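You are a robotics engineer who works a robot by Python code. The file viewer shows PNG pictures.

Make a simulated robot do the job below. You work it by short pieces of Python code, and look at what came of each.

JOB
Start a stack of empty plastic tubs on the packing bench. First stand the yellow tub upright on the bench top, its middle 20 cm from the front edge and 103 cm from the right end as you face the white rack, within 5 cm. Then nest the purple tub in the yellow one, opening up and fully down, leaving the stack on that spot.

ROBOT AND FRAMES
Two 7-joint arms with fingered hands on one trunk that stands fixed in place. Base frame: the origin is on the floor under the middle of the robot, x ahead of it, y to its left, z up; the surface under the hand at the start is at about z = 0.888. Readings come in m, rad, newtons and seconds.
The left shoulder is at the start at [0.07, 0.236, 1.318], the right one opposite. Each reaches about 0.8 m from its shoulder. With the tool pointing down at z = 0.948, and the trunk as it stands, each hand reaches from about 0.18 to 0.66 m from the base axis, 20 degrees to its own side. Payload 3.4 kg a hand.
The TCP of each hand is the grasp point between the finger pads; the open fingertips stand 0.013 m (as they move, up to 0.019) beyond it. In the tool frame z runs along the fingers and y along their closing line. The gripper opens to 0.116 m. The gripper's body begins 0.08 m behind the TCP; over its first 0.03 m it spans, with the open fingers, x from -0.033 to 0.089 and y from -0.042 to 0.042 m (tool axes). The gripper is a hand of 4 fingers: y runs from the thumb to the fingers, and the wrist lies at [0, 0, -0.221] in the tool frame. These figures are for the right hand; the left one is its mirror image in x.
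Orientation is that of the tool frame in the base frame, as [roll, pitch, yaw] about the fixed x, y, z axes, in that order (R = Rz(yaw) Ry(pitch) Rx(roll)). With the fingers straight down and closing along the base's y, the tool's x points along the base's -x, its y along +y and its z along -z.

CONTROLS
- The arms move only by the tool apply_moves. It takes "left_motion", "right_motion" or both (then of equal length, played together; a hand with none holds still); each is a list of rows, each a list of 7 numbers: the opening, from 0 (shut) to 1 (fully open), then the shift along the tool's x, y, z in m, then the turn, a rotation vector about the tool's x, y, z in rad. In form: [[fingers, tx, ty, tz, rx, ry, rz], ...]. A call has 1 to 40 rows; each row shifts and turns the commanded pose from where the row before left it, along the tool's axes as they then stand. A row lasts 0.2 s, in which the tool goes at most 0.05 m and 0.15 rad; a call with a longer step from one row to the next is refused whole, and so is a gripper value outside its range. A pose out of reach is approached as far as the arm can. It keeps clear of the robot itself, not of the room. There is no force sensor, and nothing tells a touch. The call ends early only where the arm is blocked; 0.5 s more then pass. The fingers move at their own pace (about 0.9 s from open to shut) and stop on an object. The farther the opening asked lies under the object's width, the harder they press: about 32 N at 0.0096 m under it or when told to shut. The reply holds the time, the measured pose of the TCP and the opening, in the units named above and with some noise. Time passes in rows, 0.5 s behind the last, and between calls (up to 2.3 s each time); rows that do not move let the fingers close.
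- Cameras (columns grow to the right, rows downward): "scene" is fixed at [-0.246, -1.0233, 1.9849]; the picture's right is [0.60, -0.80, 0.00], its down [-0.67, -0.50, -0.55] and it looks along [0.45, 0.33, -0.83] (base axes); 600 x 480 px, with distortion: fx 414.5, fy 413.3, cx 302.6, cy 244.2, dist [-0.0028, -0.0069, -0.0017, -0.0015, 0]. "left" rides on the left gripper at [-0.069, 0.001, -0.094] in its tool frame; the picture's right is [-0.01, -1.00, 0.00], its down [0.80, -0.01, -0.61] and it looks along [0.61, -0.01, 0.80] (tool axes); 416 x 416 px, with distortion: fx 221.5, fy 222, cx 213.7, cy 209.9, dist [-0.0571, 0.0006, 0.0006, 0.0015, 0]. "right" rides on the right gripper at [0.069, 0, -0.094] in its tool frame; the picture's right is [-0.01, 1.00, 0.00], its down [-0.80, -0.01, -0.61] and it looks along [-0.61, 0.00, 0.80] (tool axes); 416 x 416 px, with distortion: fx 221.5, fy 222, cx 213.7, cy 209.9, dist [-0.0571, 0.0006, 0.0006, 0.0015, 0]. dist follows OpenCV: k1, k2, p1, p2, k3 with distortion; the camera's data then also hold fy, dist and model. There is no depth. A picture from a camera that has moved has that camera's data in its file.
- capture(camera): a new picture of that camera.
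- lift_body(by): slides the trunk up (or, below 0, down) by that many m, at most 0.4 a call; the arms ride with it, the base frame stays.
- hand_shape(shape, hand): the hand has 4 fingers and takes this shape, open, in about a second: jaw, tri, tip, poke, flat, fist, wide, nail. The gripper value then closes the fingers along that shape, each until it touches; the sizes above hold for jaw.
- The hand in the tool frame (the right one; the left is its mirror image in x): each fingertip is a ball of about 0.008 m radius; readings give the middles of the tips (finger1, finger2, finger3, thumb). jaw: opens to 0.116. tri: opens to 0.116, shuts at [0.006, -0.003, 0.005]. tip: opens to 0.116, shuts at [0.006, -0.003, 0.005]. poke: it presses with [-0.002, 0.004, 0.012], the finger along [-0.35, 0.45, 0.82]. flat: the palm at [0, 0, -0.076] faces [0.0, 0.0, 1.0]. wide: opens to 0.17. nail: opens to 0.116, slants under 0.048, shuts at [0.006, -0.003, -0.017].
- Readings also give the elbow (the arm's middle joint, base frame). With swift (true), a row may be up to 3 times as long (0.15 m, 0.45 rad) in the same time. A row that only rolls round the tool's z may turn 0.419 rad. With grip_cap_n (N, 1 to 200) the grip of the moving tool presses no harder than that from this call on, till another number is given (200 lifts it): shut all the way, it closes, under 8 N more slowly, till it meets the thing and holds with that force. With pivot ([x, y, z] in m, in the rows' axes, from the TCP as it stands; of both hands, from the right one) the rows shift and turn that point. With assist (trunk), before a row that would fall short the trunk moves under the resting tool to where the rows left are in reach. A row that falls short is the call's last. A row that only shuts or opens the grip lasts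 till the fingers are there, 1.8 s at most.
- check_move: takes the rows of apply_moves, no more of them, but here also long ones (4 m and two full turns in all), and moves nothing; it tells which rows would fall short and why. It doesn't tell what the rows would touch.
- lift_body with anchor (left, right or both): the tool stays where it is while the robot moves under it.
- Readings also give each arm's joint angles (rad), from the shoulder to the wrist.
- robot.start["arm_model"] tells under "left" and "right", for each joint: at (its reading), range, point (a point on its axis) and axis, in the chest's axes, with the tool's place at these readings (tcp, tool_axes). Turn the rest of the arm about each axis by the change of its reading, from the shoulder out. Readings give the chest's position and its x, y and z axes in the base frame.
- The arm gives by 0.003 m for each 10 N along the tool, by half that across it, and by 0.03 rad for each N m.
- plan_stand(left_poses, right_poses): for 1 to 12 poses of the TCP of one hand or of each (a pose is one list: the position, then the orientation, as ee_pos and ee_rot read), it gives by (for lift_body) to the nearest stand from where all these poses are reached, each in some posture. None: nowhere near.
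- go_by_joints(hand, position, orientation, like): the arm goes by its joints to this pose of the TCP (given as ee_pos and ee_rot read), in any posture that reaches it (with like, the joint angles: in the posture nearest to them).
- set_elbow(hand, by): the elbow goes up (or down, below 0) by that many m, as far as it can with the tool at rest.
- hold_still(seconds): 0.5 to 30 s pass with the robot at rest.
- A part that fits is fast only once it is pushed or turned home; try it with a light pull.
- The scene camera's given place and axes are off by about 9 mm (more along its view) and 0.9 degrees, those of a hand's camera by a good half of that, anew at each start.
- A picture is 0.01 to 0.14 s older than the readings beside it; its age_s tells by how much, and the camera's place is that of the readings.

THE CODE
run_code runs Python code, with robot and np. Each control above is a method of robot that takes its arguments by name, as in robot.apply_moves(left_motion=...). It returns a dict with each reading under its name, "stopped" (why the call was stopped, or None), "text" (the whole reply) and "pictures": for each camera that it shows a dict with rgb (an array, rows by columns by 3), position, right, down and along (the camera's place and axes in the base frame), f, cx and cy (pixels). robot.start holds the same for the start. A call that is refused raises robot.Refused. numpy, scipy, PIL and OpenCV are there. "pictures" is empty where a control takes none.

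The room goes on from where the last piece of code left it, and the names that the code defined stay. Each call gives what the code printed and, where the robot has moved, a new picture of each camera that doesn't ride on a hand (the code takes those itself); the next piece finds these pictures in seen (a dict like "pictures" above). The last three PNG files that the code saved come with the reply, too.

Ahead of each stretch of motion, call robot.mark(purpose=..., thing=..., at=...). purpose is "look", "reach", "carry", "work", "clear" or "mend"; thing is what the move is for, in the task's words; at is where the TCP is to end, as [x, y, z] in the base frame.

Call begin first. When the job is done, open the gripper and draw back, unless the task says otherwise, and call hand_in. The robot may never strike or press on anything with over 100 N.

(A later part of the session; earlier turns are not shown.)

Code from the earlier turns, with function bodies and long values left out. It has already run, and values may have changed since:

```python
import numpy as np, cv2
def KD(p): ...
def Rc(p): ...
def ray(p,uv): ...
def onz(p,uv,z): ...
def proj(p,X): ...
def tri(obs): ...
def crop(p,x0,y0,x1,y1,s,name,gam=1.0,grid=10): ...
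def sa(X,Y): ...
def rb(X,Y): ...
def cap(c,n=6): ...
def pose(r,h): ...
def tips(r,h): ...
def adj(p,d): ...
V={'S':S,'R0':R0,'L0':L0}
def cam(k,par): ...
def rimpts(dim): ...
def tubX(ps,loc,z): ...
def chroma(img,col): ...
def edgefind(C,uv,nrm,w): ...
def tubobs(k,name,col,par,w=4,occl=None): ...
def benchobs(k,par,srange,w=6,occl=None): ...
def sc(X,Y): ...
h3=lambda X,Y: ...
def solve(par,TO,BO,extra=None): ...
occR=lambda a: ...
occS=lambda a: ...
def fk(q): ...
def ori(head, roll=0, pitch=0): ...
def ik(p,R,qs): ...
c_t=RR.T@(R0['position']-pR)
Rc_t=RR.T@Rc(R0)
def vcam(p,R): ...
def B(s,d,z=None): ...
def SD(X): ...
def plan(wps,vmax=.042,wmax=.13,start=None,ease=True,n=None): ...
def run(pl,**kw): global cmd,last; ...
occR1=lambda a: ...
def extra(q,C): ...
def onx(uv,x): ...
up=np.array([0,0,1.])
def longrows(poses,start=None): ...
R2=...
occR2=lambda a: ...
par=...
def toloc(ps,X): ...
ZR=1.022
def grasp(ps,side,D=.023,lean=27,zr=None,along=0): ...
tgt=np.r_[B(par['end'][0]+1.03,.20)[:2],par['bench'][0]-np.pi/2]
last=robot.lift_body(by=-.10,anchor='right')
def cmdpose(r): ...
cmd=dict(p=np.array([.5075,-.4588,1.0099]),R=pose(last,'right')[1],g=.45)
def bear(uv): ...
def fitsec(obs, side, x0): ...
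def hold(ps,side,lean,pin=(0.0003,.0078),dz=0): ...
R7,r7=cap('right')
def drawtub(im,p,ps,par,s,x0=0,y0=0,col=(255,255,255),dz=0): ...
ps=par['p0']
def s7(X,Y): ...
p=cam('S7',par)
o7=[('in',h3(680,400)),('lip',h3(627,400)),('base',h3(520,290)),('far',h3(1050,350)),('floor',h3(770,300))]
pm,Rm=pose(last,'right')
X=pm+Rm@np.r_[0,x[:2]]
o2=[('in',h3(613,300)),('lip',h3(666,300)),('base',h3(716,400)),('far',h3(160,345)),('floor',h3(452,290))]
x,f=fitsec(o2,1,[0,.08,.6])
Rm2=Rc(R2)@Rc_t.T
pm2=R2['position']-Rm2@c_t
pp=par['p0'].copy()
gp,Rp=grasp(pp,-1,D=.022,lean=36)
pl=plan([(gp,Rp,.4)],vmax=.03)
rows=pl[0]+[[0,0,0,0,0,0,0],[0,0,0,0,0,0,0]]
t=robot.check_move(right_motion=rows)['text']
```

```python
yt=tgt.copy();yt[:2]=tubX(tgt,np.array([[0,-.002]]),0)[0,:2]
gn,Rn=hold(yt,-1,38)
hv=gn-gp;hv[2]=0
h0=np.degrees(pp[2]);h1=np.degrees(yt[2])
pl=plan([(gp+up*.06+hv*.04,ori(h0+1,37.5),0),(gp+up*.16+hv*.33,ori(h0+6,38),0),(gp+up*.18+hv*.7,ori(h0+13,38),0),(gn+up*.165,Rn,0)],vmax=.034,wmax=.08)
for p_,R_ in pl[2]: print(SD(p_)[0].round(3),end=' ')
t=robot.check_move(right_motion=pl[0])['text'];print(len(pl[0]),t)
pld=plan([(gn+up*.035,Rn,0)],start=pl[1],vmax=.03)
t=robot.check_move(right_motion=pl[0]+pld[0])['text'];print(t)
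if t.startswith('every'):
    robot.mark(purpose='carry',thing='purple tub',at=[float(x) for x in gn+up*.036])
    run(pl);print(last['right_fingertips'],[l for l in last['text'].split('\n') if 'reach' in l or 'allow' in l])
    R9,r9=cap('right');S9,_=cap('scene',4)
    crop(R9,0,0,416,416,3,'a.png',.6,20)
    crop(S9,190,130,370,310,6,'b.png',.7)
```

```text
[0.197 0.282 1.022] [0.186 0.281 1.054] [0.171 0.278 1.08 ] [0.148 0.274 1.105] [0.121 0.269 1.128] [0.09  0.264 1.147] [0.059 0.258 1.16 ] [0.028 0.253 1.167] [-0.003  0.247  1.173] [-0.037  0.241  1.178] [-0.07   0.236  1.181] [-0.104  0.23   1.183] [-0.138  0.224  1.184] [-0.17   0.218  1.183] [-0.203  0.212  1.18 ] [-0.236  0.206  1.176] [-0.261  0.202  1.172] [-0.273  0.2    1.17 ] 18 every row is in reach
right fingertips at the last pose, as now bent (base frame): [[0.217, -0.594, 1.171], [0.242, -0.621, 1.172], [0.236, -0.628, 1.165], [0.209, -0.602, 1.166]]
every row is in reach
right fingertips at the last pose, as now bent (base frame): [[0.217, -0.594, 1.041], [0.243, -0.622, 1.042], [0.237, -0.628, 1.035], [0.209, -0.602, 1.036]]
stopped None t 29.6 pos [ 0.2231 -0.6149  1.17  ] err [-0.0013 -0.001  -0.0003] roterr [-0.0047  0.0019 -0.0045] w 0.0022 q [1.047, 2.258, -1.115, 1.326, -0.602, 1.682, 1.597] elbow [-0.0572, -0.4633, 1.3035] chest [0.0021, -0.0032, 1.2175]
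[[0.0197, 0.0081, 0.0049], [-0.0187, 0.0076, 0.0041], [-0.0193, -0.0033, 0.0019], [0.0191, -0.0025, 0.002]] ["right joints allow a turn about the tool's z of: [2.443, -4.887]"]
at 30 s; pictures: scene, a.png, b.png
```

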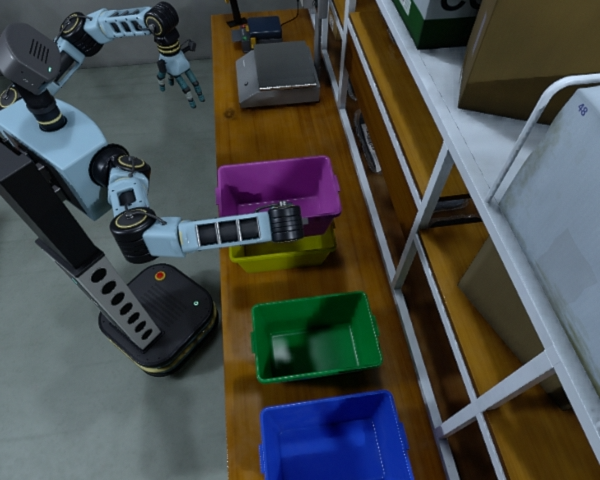

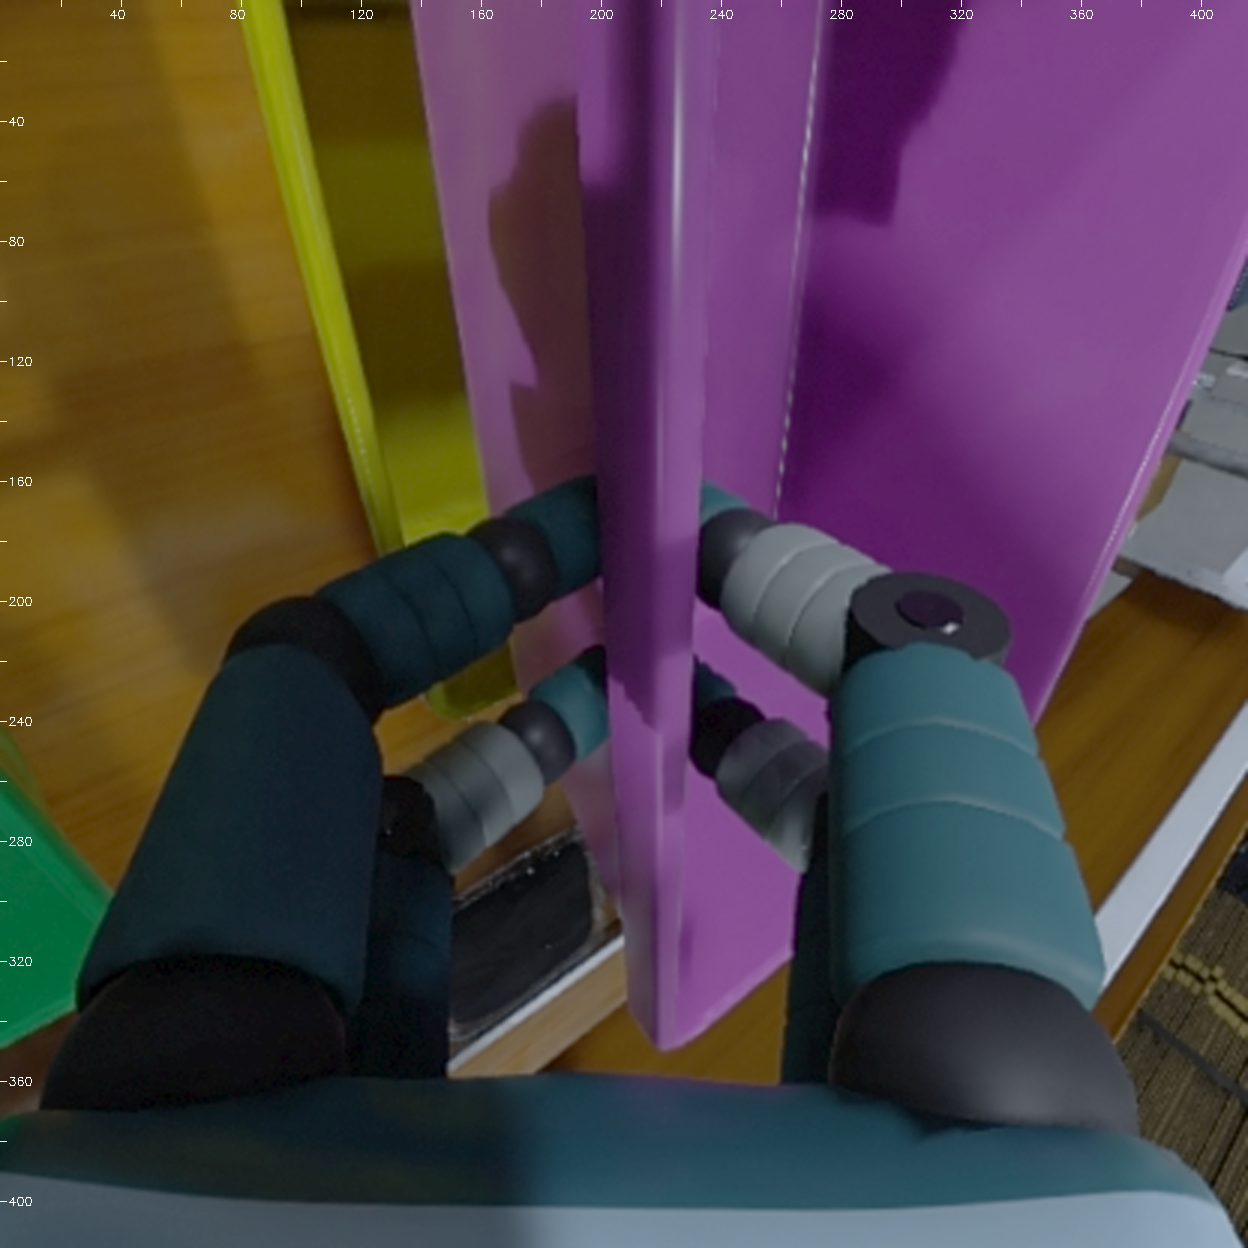

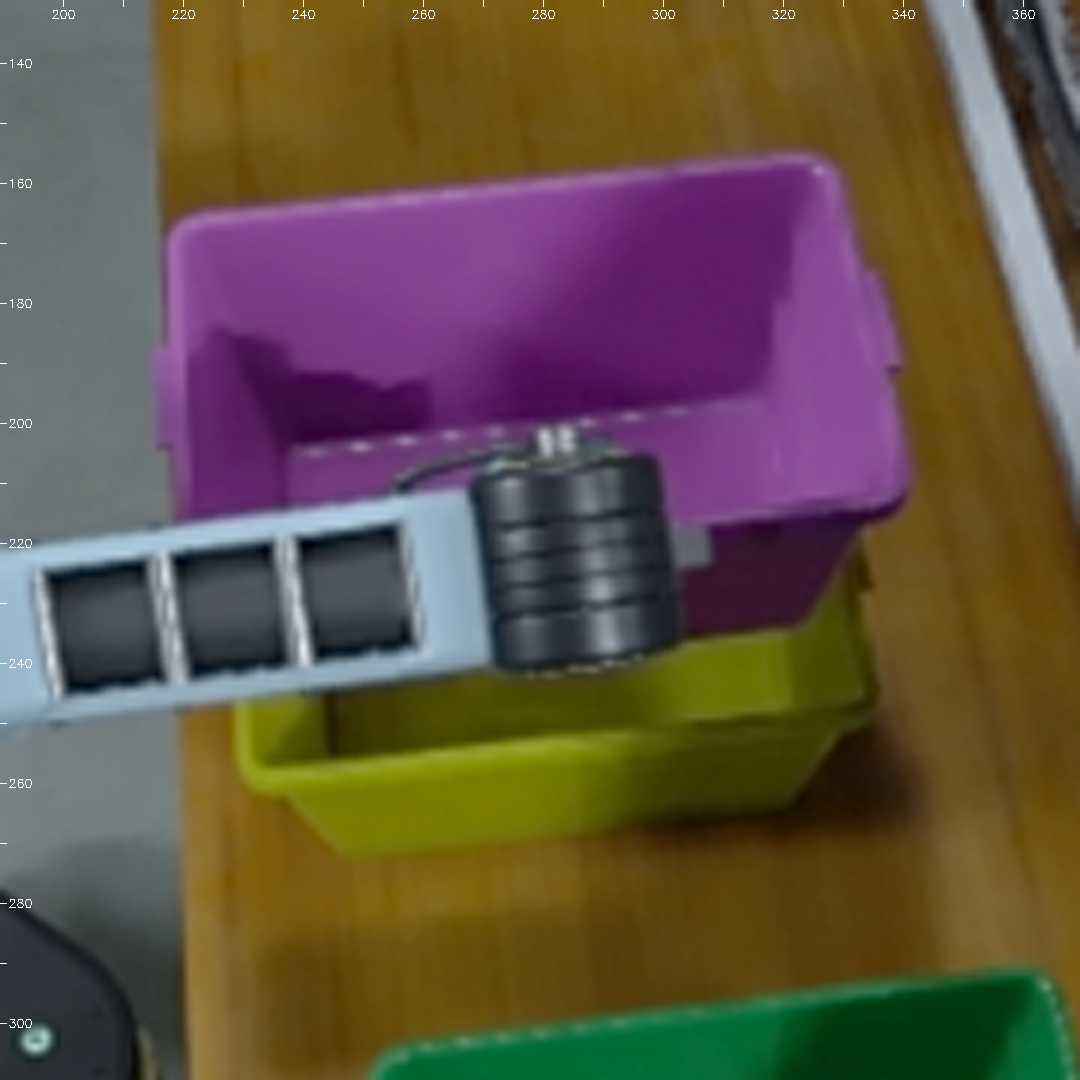

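```python
V['R9']=R9;V['S9']=S9
o9=[('in',h3(703,440)),('lip',h3(595,440)),('base',h3(468,340)),('far',h3(1172,430)),('floor',h3(795,310))]
x9,f=fitsec(o9,-1,[0,.005,.6]);print('R9',x9[:2],np.degrees(x9[2]),f)
pm,Rm=pose(last,'right');Xp=pm+Rm@np.r_[0,x9[:2]];print('pinch in yellow frame',toloc(yt,Xp),'lean',np.degrees(np.arccos(-Rm[2,2])))
p=cam('R9',par)
print('yellow inner edge',toloc(yt,onz(p,[h3(290,30),h3(345,300),h3(395,500)],ZR)),'lip',toloc(yt,onz(p,[h3(248,30),h3(312,300),h3(367,500)],ZR-.014)),'end',toloc(yt,onz(p,[h3(480,709),h3(510,696)],ZR)))
zp=Xp[2]+.023;print(zp)
print('purple inner edge',toloc(yt,onz(p,[h3(714,100),h3(703,440),h3(686,850)],zp)),'end',toloc(yt,onz(p,[h3(710,1028),h3(780,968)],zp)))
def s9(X,Y): return (190+X/6-.5,130+Y/6-.5)
p=cam('S9',par)
print('S purple',toloc(yt,onz(p,[s9(167,280),s9(174,490),s9(848,220),s9(900,420),s9(250,208),s9(750,155)],zp)),'tabs',toloc(yt,onz(p,[s9(154,346),s9(158,446),s9(877,268),s9(903,364)],zp-.003)),'base',toloc(yt,onz(p,[s9(803,624)],zp-.134)))
p=cam('S7',par);print('S yellow tabs',toloc(yt,onz(p,[s7(92,806),s7(97,898),s7(735,737),s7(756,825)],ZR-.003)))
```

```text
R9 [0.0021 0.0046] 36.44996093488192 [-0.2547  0.3381 -0.3129  0.0257  0.2038]
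pinch in yellow frame [[-0.0001 -0.0948  1.1677]] lean 37.73472754808234
yellow inner edge [[-0.0971 -0.0897  1.022 ]
 [-0.0321 -0.0912  1.022 ]
 [ 0.0344 -0.0909  1.022 ]] lip [[-0.0988 -0.0967  1.008 ]
 [-0.0313 -0.0974  1.008 ]
 [ 0.0376 -0.0972  1.008 ]] end [[ 0.1461 -0.077   1.022 ]
 [ 0.147  -0.0611  1.022 ]]
1.190671947098425
purple inner edge [[-0.0735 -0.1002  1.1907]
 [-0.0408 -0.0998  1.1907]
 [ 0.0417 -0.0995  1.1907]] end [[ 0.1489 -0.0857  1.1907]
 [ 0.1508 -0.0542  1.1907]]
S purple [[-0.1544  0.057   1.1907]
 [-0.1549 -0.0627  1.1907]
 [ 0.1519  0.0518  1.1907]
 [ 0.153  -0.067   1.1907]
 [-0.1159  0.0963  1.1907]
 [ 0.1144  0.0987  1.1907]] tabs [[-0.1616  0.0214  1.1877]
 [-0.1613 -0.0354  1.1877]
 [ 0.1602  0.0237  1.1877]
 [ 0.161  -0.0337  1.1877]] base [[ 0.1158 -0.0745  1.0567]]
S yellow tabs [[-0.162   0.0264  1.019 ]
 [-0.1617 -0.0295  1.019 ]
 [ 0.1611  0.0253  1.019 ]
 [ 0.1615 -0.0304  1.019 ]]
at 30 s; pictures: none, as the robot has not moved
```

```python
Rn2=ori(np.degrees(yt[2]),36.5)
Xn=tubX(yt,np.array([[-.001,-.0948+.006]]),.999+.037)[0]
gn2=Xn-Rn2@np.r_[0,x9[:2]]-(pm-cmd['p'])*.5;print(gn2)
pl=plan([(gn2+up*.06,Rn2,0),(gn2,Rn2,0)],vmax=.022)
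t=robot.check_move(right_motion=pl[0])['text'];print(len(pl[0]),t)
if t.startswith('every'):
    robot.mark(purpose='carry',thing='purple tub',at=[float(x) for x in gn2])
    run(pl);print(last['right_fingertips'],[l for l in last['text'].split('\n') if 'reach' in l or 'allow' in l])
    R10,r10=cap('right');S10,_=cap('scene',4)
    crop(R10,0,0,416,416,3,'a.png',.6,20)
    crop(S10,190,130,370,310,6,'b.png',.7)
```

```text
[ 0.2275 -0.6095  1.0386]
7 every row is in reach
right fingertips at the last pose, as now bent (base frame): [[0.22, -0.59, 1.039], [0.247, -0.617, 1.04], [0.24, -0.624, 1.035], [0.213, -0.597, 1.035]]
stopped None t 32.2 pos [ 0.2273 -0.6095  1.0387] err [-0.0002  0.      0.0001] roterr [-0.0046 -0.0039 -0.0015] w 0.0022 q [1.175, 2.232, -1.492, 1.473, -0.653, 1.388, 1.45] elbow [-0.0661, -0.4707, 1.2742] chest [0.0007, -0.0036, 1.2155]
[[0.0197, 0.0081, 0.0049], [-0.0189, 0.0083, 0.0036], [-0.0193, -0.0033, 0.0019], [0.0191, -0.0025, 0.002]] ["right joints allow a turn about the tool's z of: [2.443, -4.712]"]
at 32 s; pictures: scene, a.png, b.png
```

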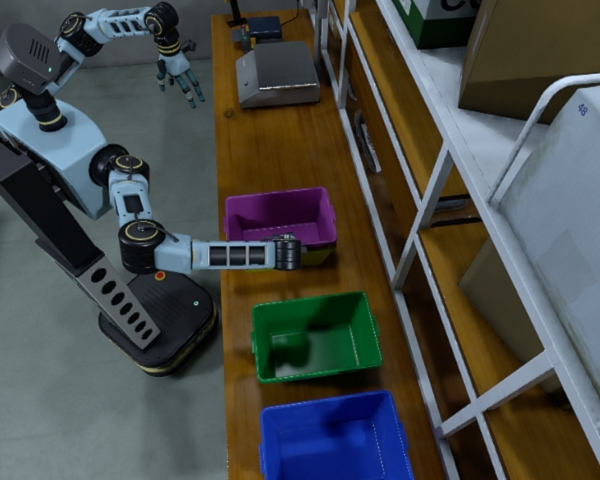

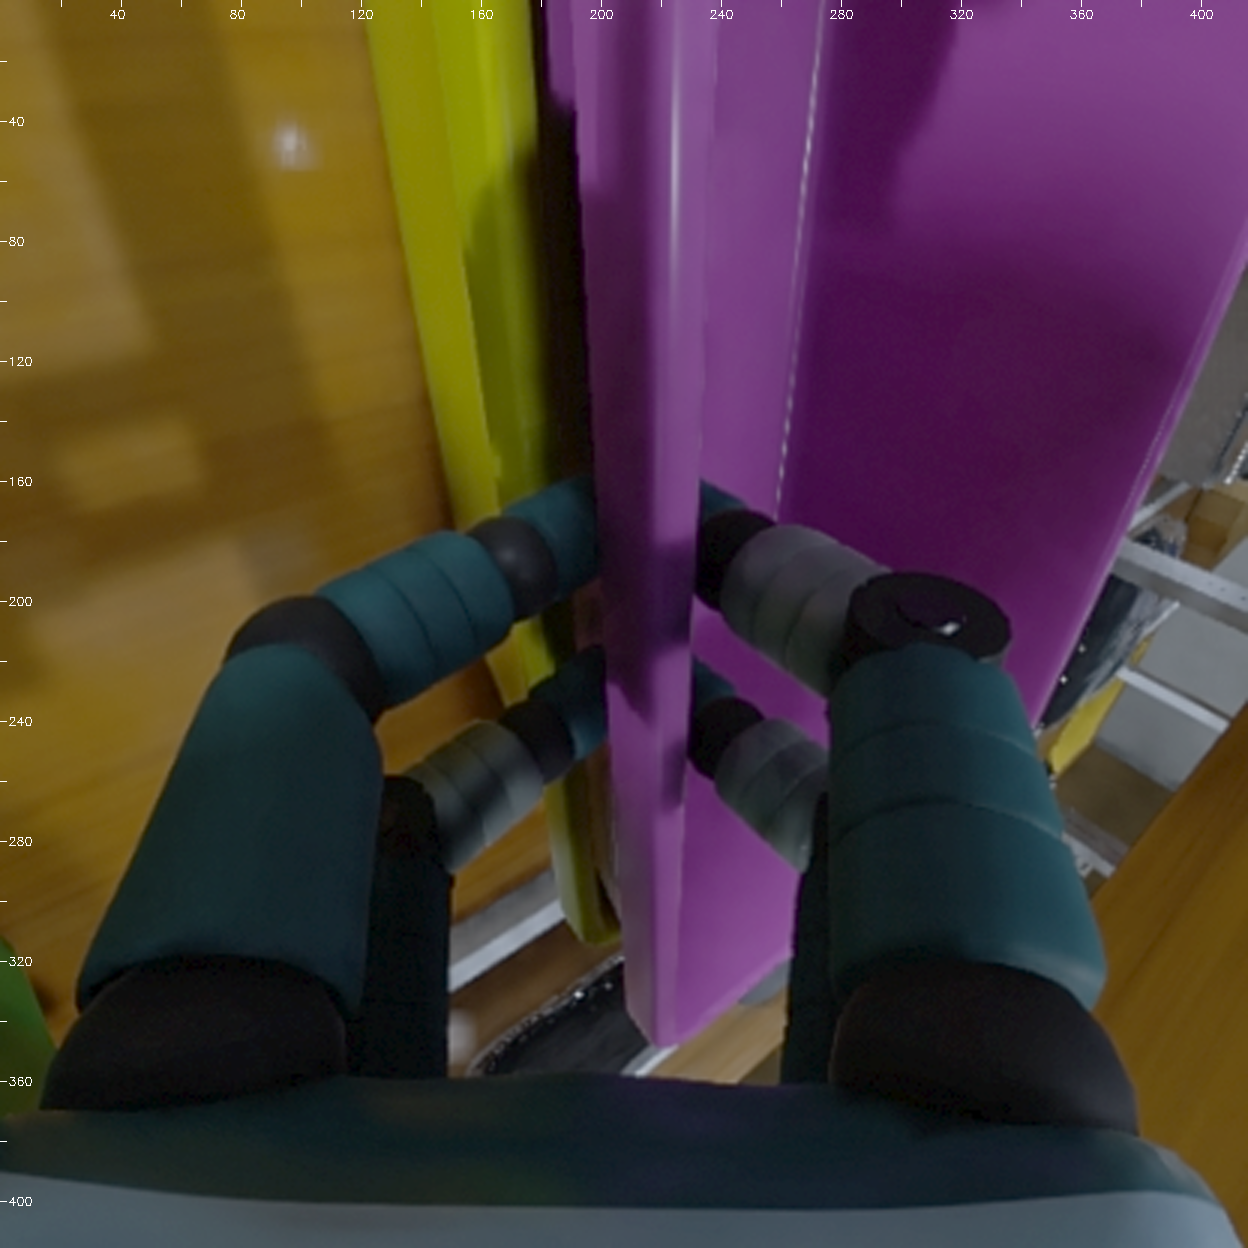

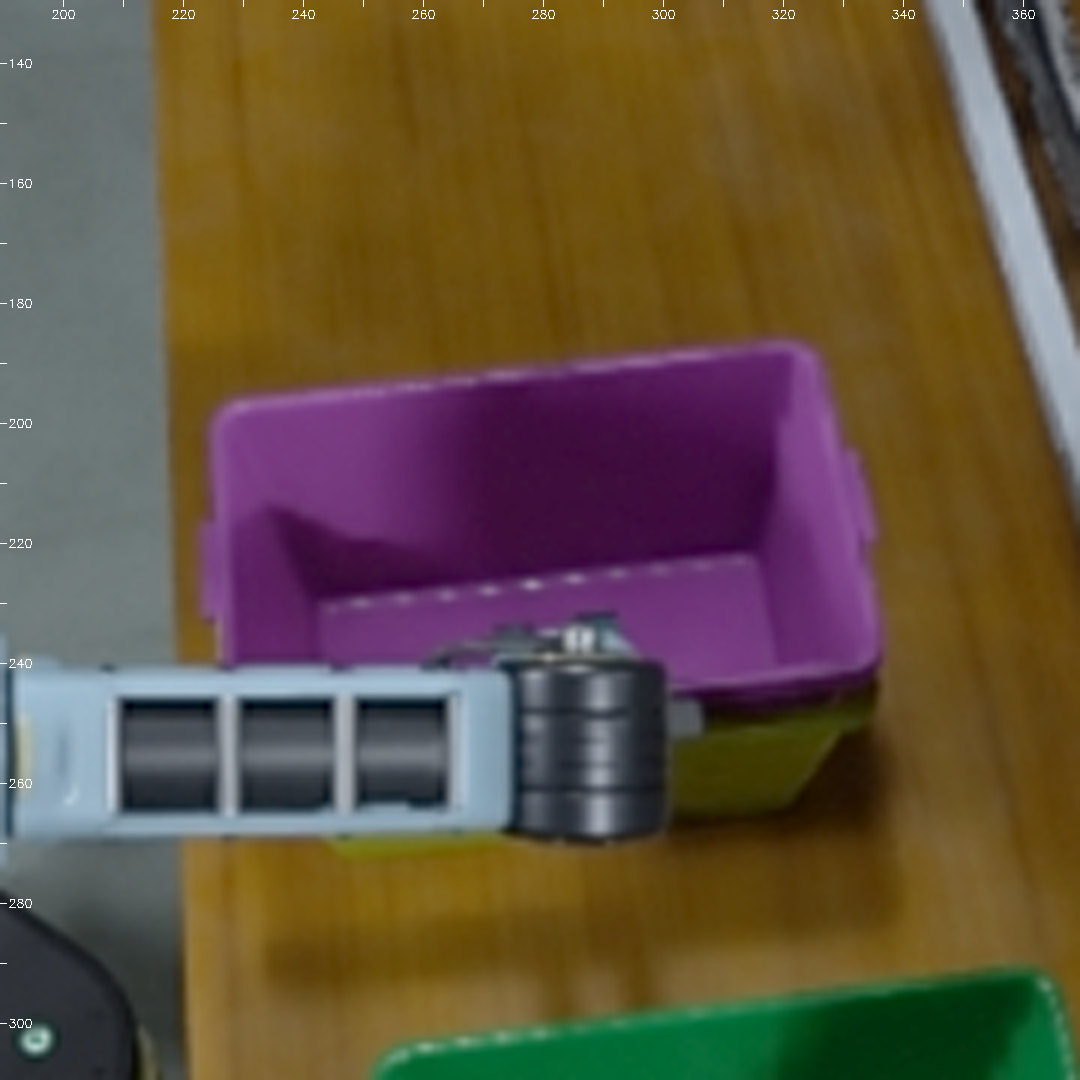

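```python
V['R10']=R10;p=cam('R10',par)
yi=toloc(yt,onz(p,[h3(533,60),h3(553,400)],ZR));pi_=toloc(yt,onz(p,[h3(715,100),h3(703,440)],ZR+.037))
print(yi,pi_)
if abs(yi[:,1].mean()-pi_[:,1].mean())<.006:
    robot.mark(purpose='clear',thing='purple tub',at=[float(x) for x in cmd['p']])
    c2=dict(cmd);c2['g']=.5
    run(([[.15,0,0,0,0,0,0],[.3,0,0,0,0,0,0],[.5,0,0,0,0,0,0]],c2));print(last['right_fingertips'])
    R11,r11=cap('right');S11,_=cap('scene',4)
    crop(R11,0,0,416,416,3,'a.png',.6,20)
    crop(S11,190,130,370,310,6,'b.png',.7)
```

```text
[[-0.0786 -0.0913  1.022 ]
 [-0.0347 -0.0924  1.022 ]] [[-0.0729 -0.0931  1.059 ]
 [-0.0396 -0.0927  1.059 ]]
stopped None t 35.0 pos [ 0.2255 -0.6095  1.0456] err [-0.002  0.     0.007] roterr [-0.0053 -0.0018 -0.0035] w 0.0415 q [1.166, 2.227, -1.477, 1.457, -0.654, 1.403, 1.457] elbow [-0.0609, -0.4687, 1.2753] chest [-0.001, -0.0007, 1.2178]
[[0.0191, 0.0278, 0.004], [-0.0192, 0.0278, 0.0039], [-0.0196, -0.0257, 0.0036], [0.0191, -0.0253, 0.0024]]
at 35 s; pictures: scene, a.png, b.png
```

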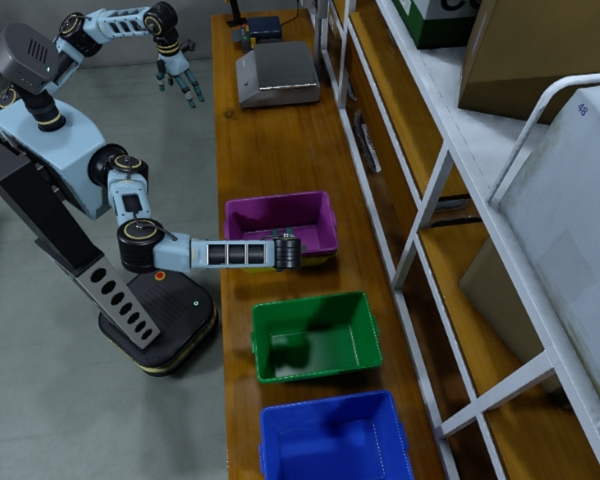

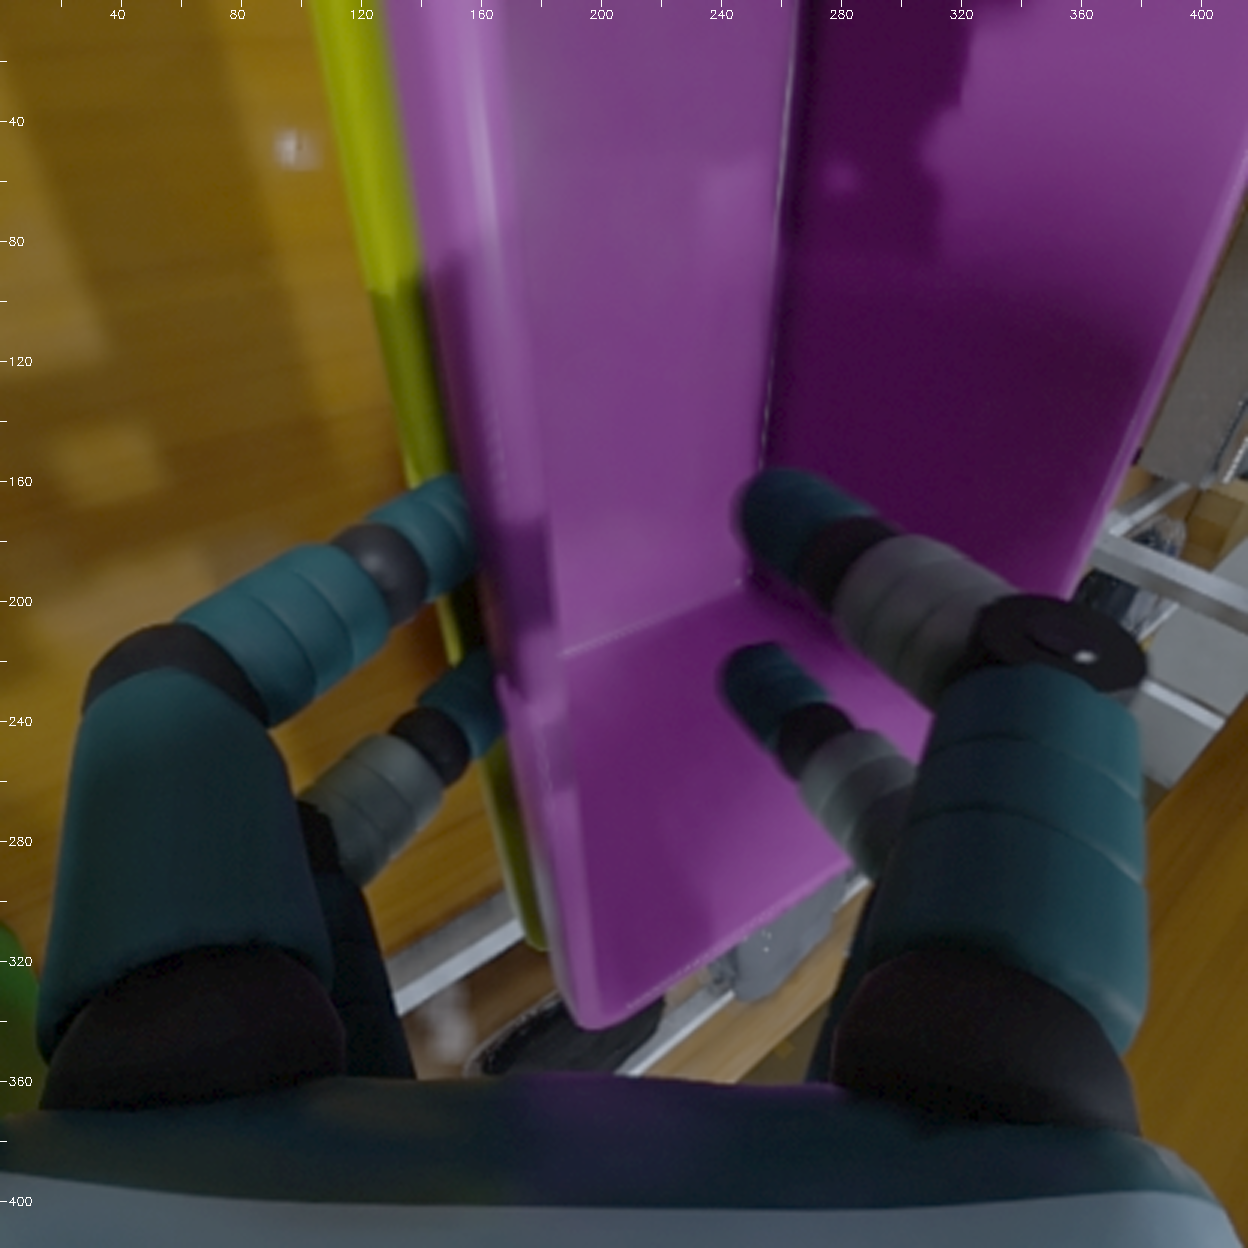

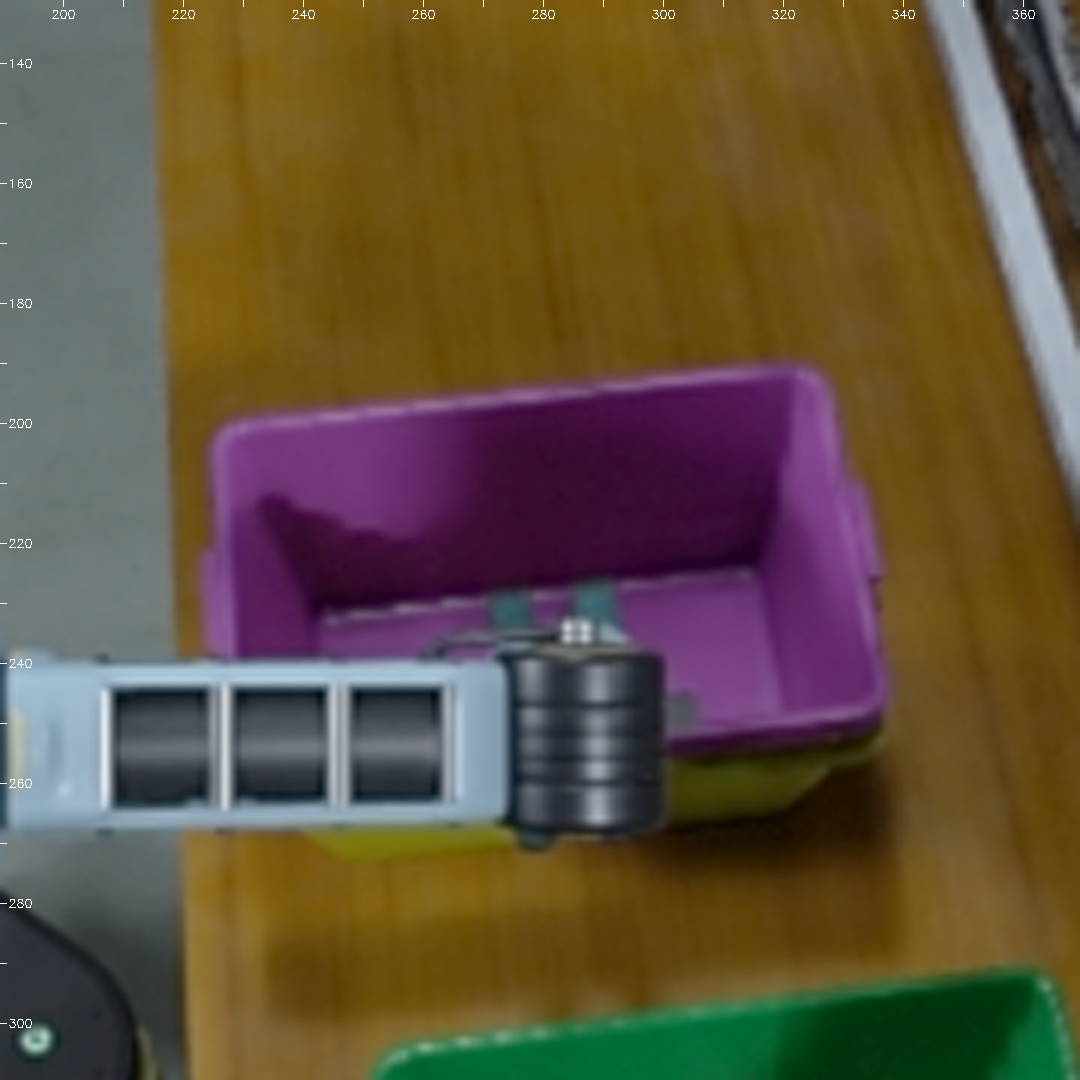

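```python
print(last['text'])
R12,r12=cap('right',3);S12,_=cap('scene',3)
Rm12=Rc(R12)@Rc_t.T;print(R12['position']-Rm12@c_t,cmd['p'])
crop(R12,0,0,416,416,3,'a.png',.6,20)
crop(S12,190,130,370,310,6,'b.png',.7)
```

```text
time_s: 35.0
left_ee_pos: [0.403, -0.0791, 1.212]
left_ee_rot: [3.14, -0.002, -3.14]
left_gripper_width: 0.1158
left_shape: jaw
left_fingertips: [[-0.0192, 0.0656, 0.0052], [0.0186, 0.0656, 0.0045], [0.0183, -0.0661, 0.0047], [-0.019, -0.0651, 0.0046]]
left_joint angles: [2.018, -0.04, -1.401, 1.215, -1.189, 1.852, -0.222]
left_elbow: [0.3112, 0.196, 1.3385]
right_ee_pos: [0.2255, -0.6095, 1.0456]
right_ee_rot: [2.507, 0.005, 2.348]
right_gripper_width: 0.0415
right_shape: jaw
right_fingertips: [[0.0191, 0.0278, 0.004], [-0.0192, 0.0278, 0.0039], [-0.0196, -0.0257, 0.0036], [0.0191, -0.0253, 0.0024]]
right_joint angles: [1.166, 2.227, -1.477, 1.457, -0.654, 1.403, 1.457]
right_elbow: [-0.0609, -0.4687, 1.2753]
right joints allow a turn about the tool's z of: [2.443, -4.712]
trunk travel left (down, up): [-0.725, 0.215]
chest position: [-0.001, -0.0007, 1.2178]
chest axes: [[1.0, 0.0002, -0.0002], [-0.0002, 1.0, 0.0005], [0.0002, -0.0005, 1.0]]
[ 0.2243 -0.61    1.0454] [ 0.2275 -0.6095  1.0386]
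at 35 s; pictures: a.png, b.png
```

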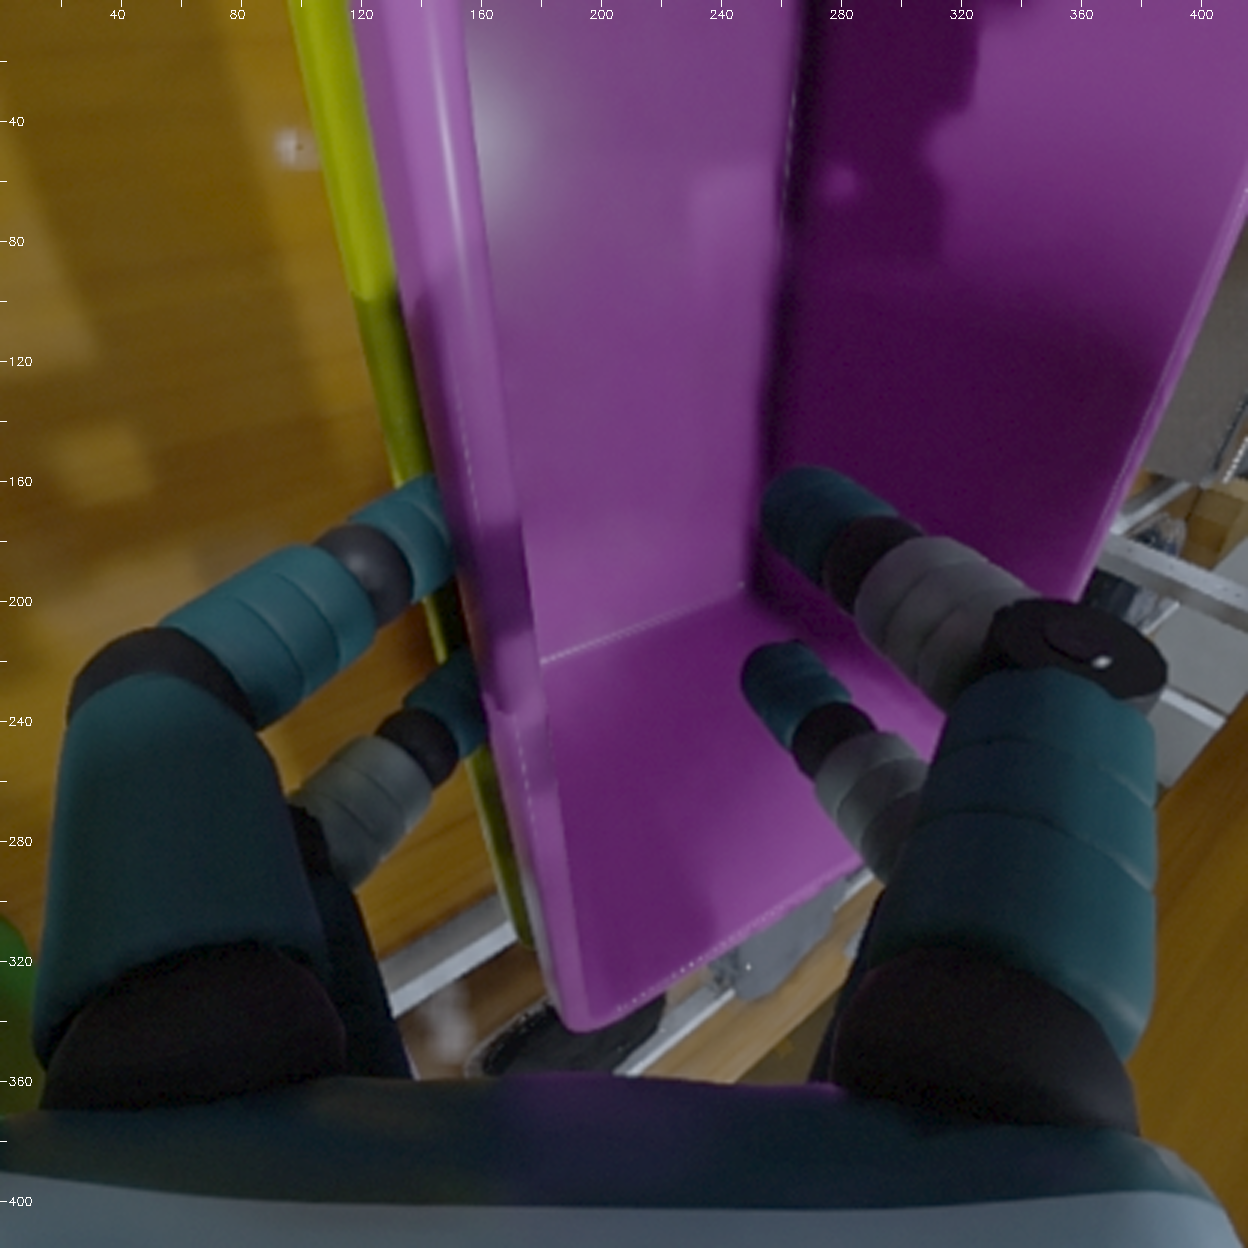

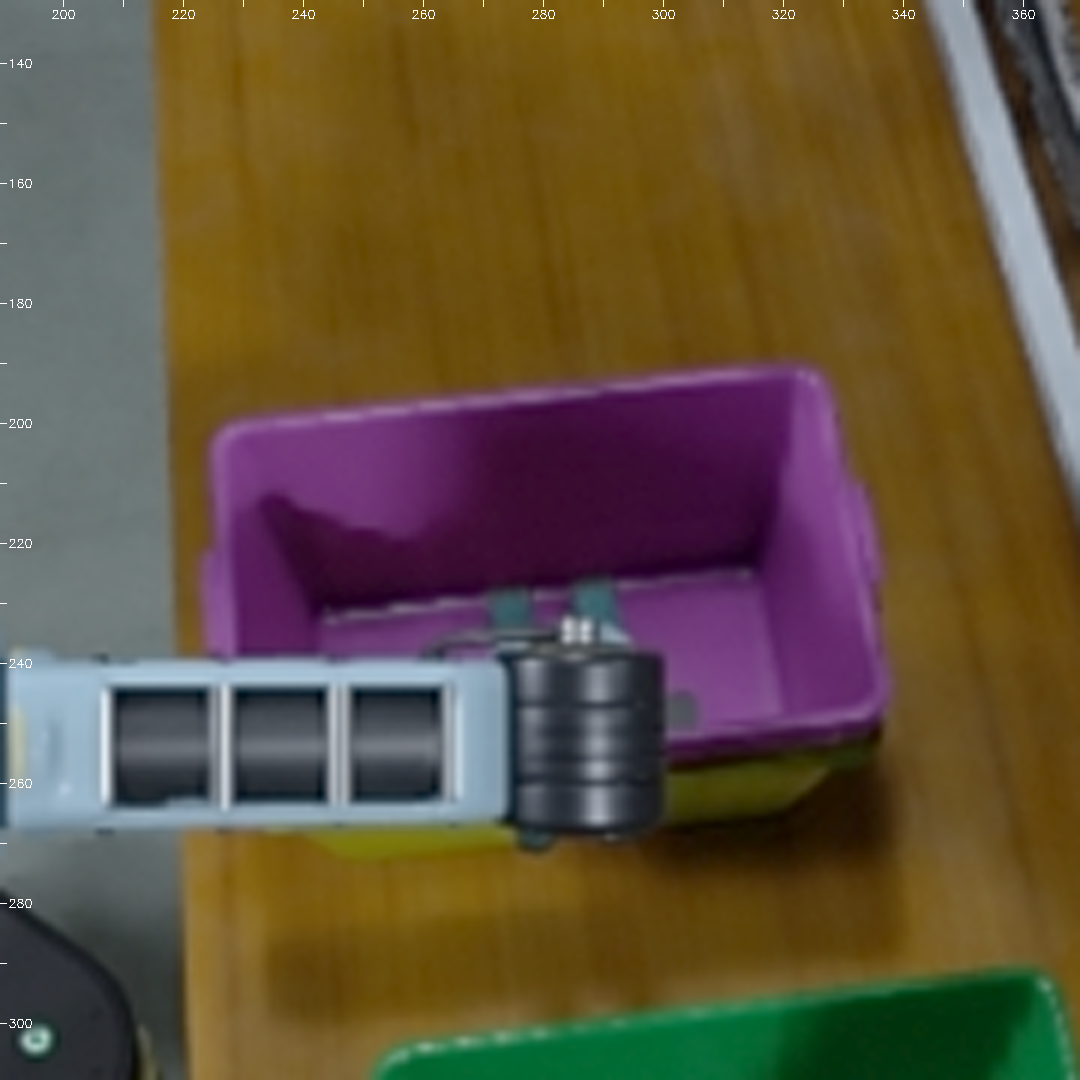

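```python
inw=np.array([-np.sin(yt[2]),np.cos(yt[2]),0])
pl=plan([(cmd['p']+up*.013+inw*.003,cmd['R'],.5)],n=3,ease=False)
robot.mark(purpose='mend',thing='yellow tub',at=[float(x) for x in pl[1]['p']])
run(pl);print(last['right_fingertips'])
R13,r13=cap('right',3);S13,_=cap('scene',3)
crop(R13,0,0,416,416,3,'a.png',.6,20)
crop(S13,190,130,370,310,6,'b.png',.7)
```

```text
stopped None t 36.7 pos [ 0.2307 -0.6076  1.053 ] err [ 0.0011 -0.0002  0.0014] roterr [-0.0032 -0.0053 -0.0025] w 0.0576 q [1.157, 2.238, -1.449, 1.48, -0.649, 1.407, 1.478] elbow [-0.0641, -0.4681, 1.2767] chest [0.0011, -0.004, 1.2165]
[[0.0189, 0.0341, 0.0041], [-0.0188, 0.0347, 0.004], [-0.019, -0.0387, 0.0035], [0.0194, -0.0378, 0.0043]]
at 37 s; pictures: scene, a.png, b.png
```

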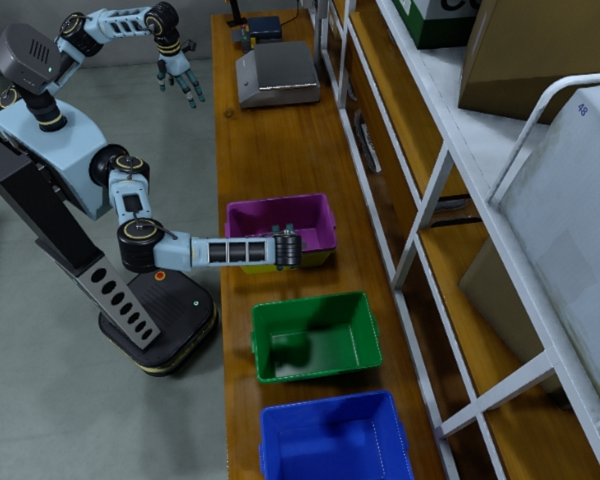

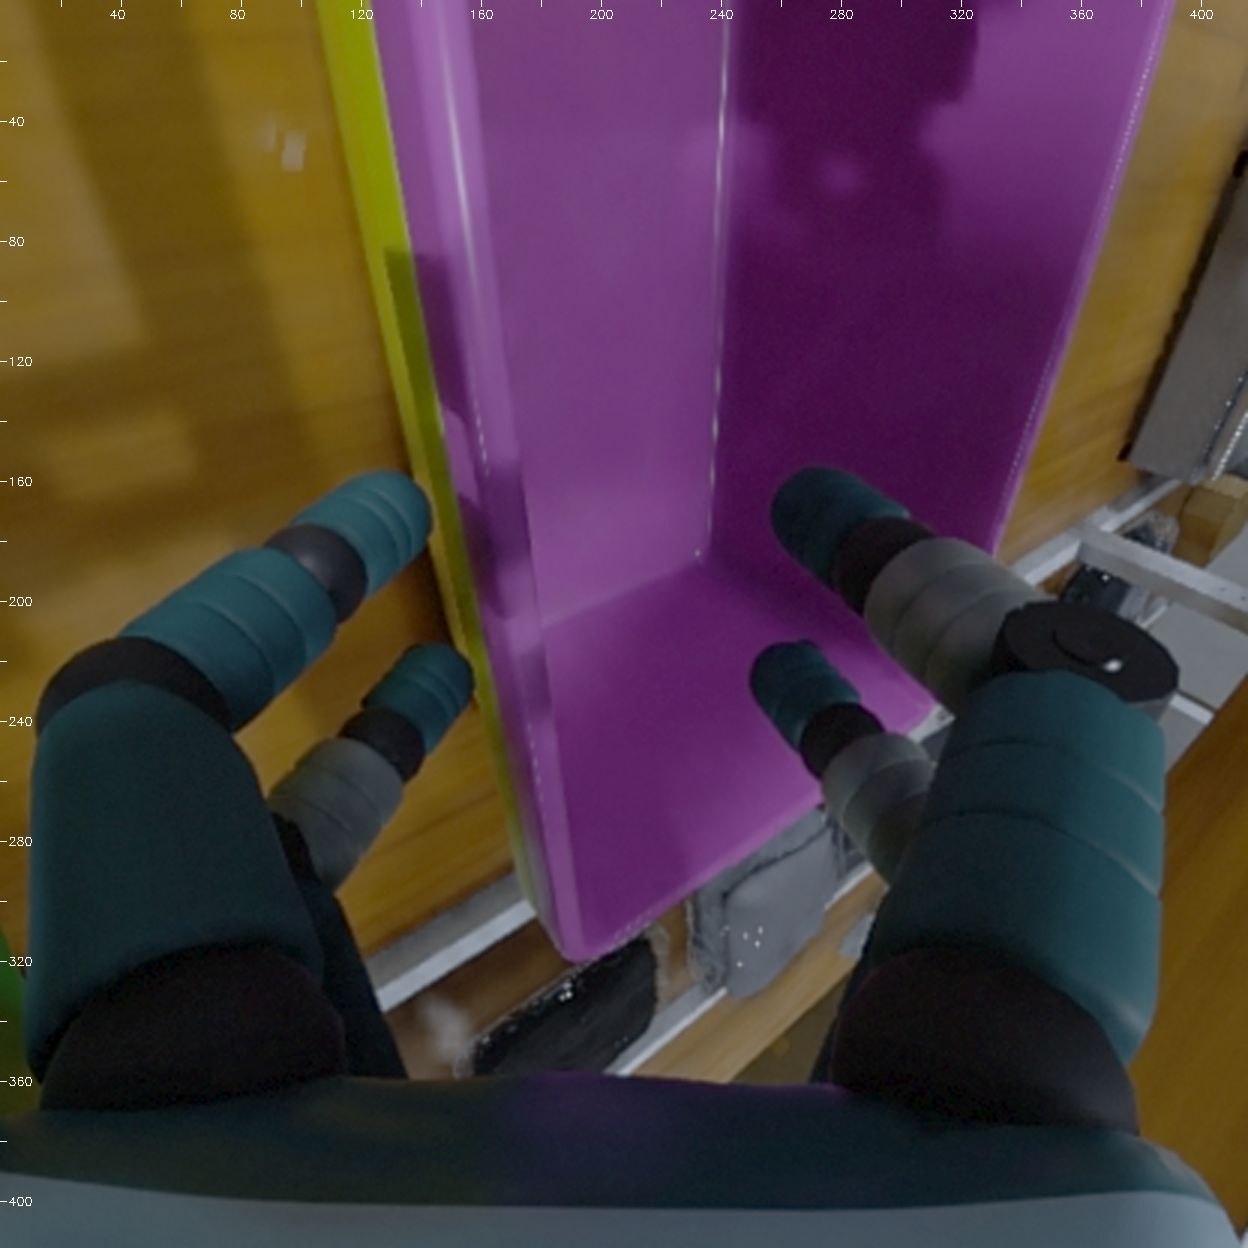

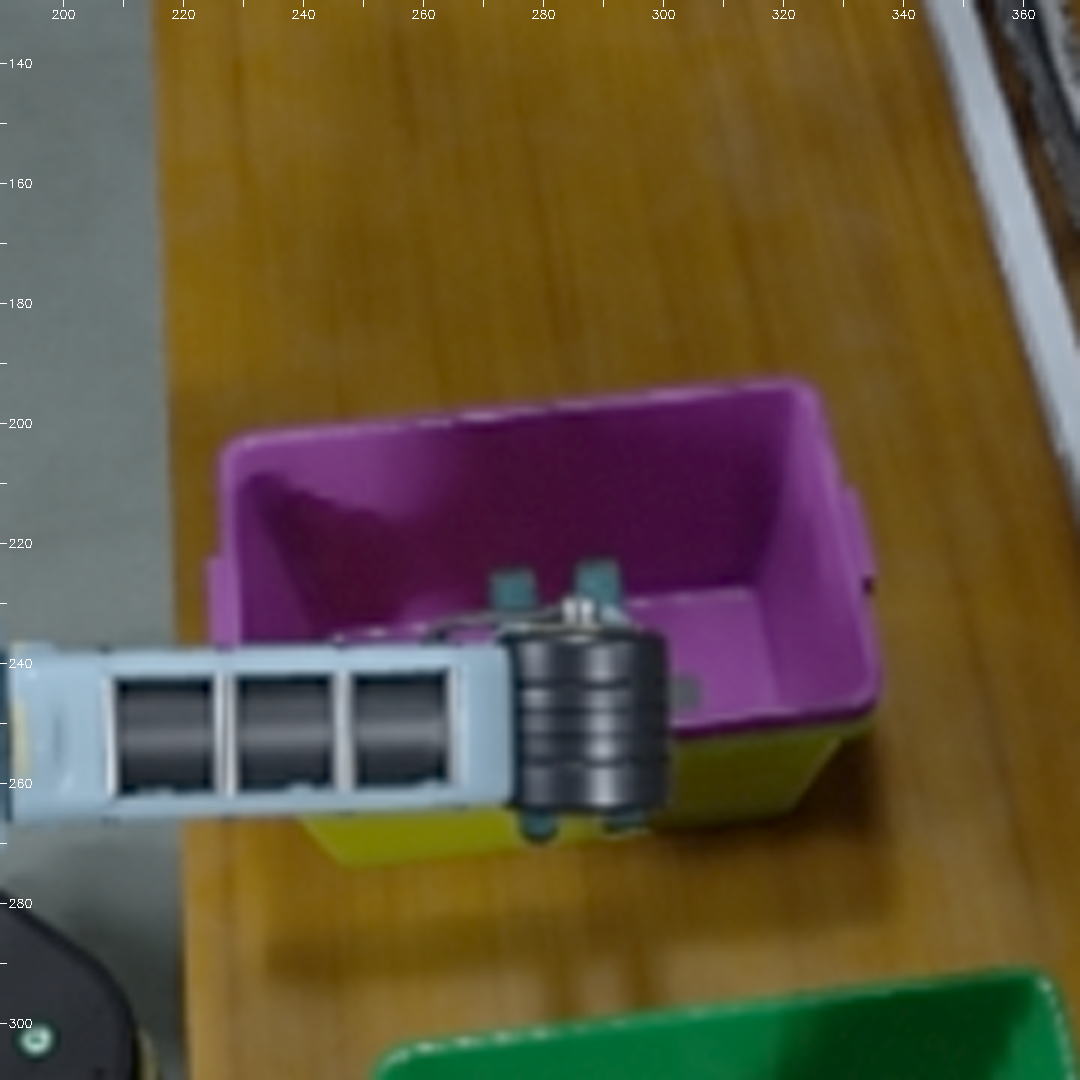

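```python
R13,r13=cap('right',4);V['R13']=R13
o=[('in',h3(505,300)),('lip',h3(420,300)),('far',h3(1075,300)),('floor',h3(720,300))]
x,f=fitsec(o,-1,[-.02,.03,.63]);pm,Rm=pose(last,'right');print(x[:2],np.degrees(x[2]),f,'lean',np.degrees(np.arccos(-Rm[2,2])),toloc(yt,pm+Rm@np.r_[0,x[:2]]))
p=cam('R13',par);print('yellow lip',toloc(yt,onz(p,[h3(328,60),h3(378,300)],ZR-.014)))
end=B(-.27,.06,1.22)
pl=plan([(cmd['p']+up*.06-inw*.02,cmd['R'],.7),(end,ori(-42,18),1.0)],vmax=.04)
t=robot.check_move(right_motion=pl[0])['text'];print(len(pl[0]),t)
crop(R13,90,0,250,330,4,'a.png',.6,20)
```

```text
[-0.0256  0.0311] 36.64749749792224 [-1.0321  1.249   0.7948 -1.0117] lean 36.590053105045776 [[ 0.0002 -0.0908  1.0128]]
yellow lip [[-0.0808 -0.1046  1.008 ]
 [-0.0482 -0.1045  1.008 ]]
8 every row is in reach
right fingertips at the last pose, as now bent (base frame): [[0.135, -0.474, 1.226], [0.164, -0.499, 1.226], [0.117, -0.551, 1.203], [0.089, -0.526, 1.203]]
at 37 s; pictures: scene, a.png
```

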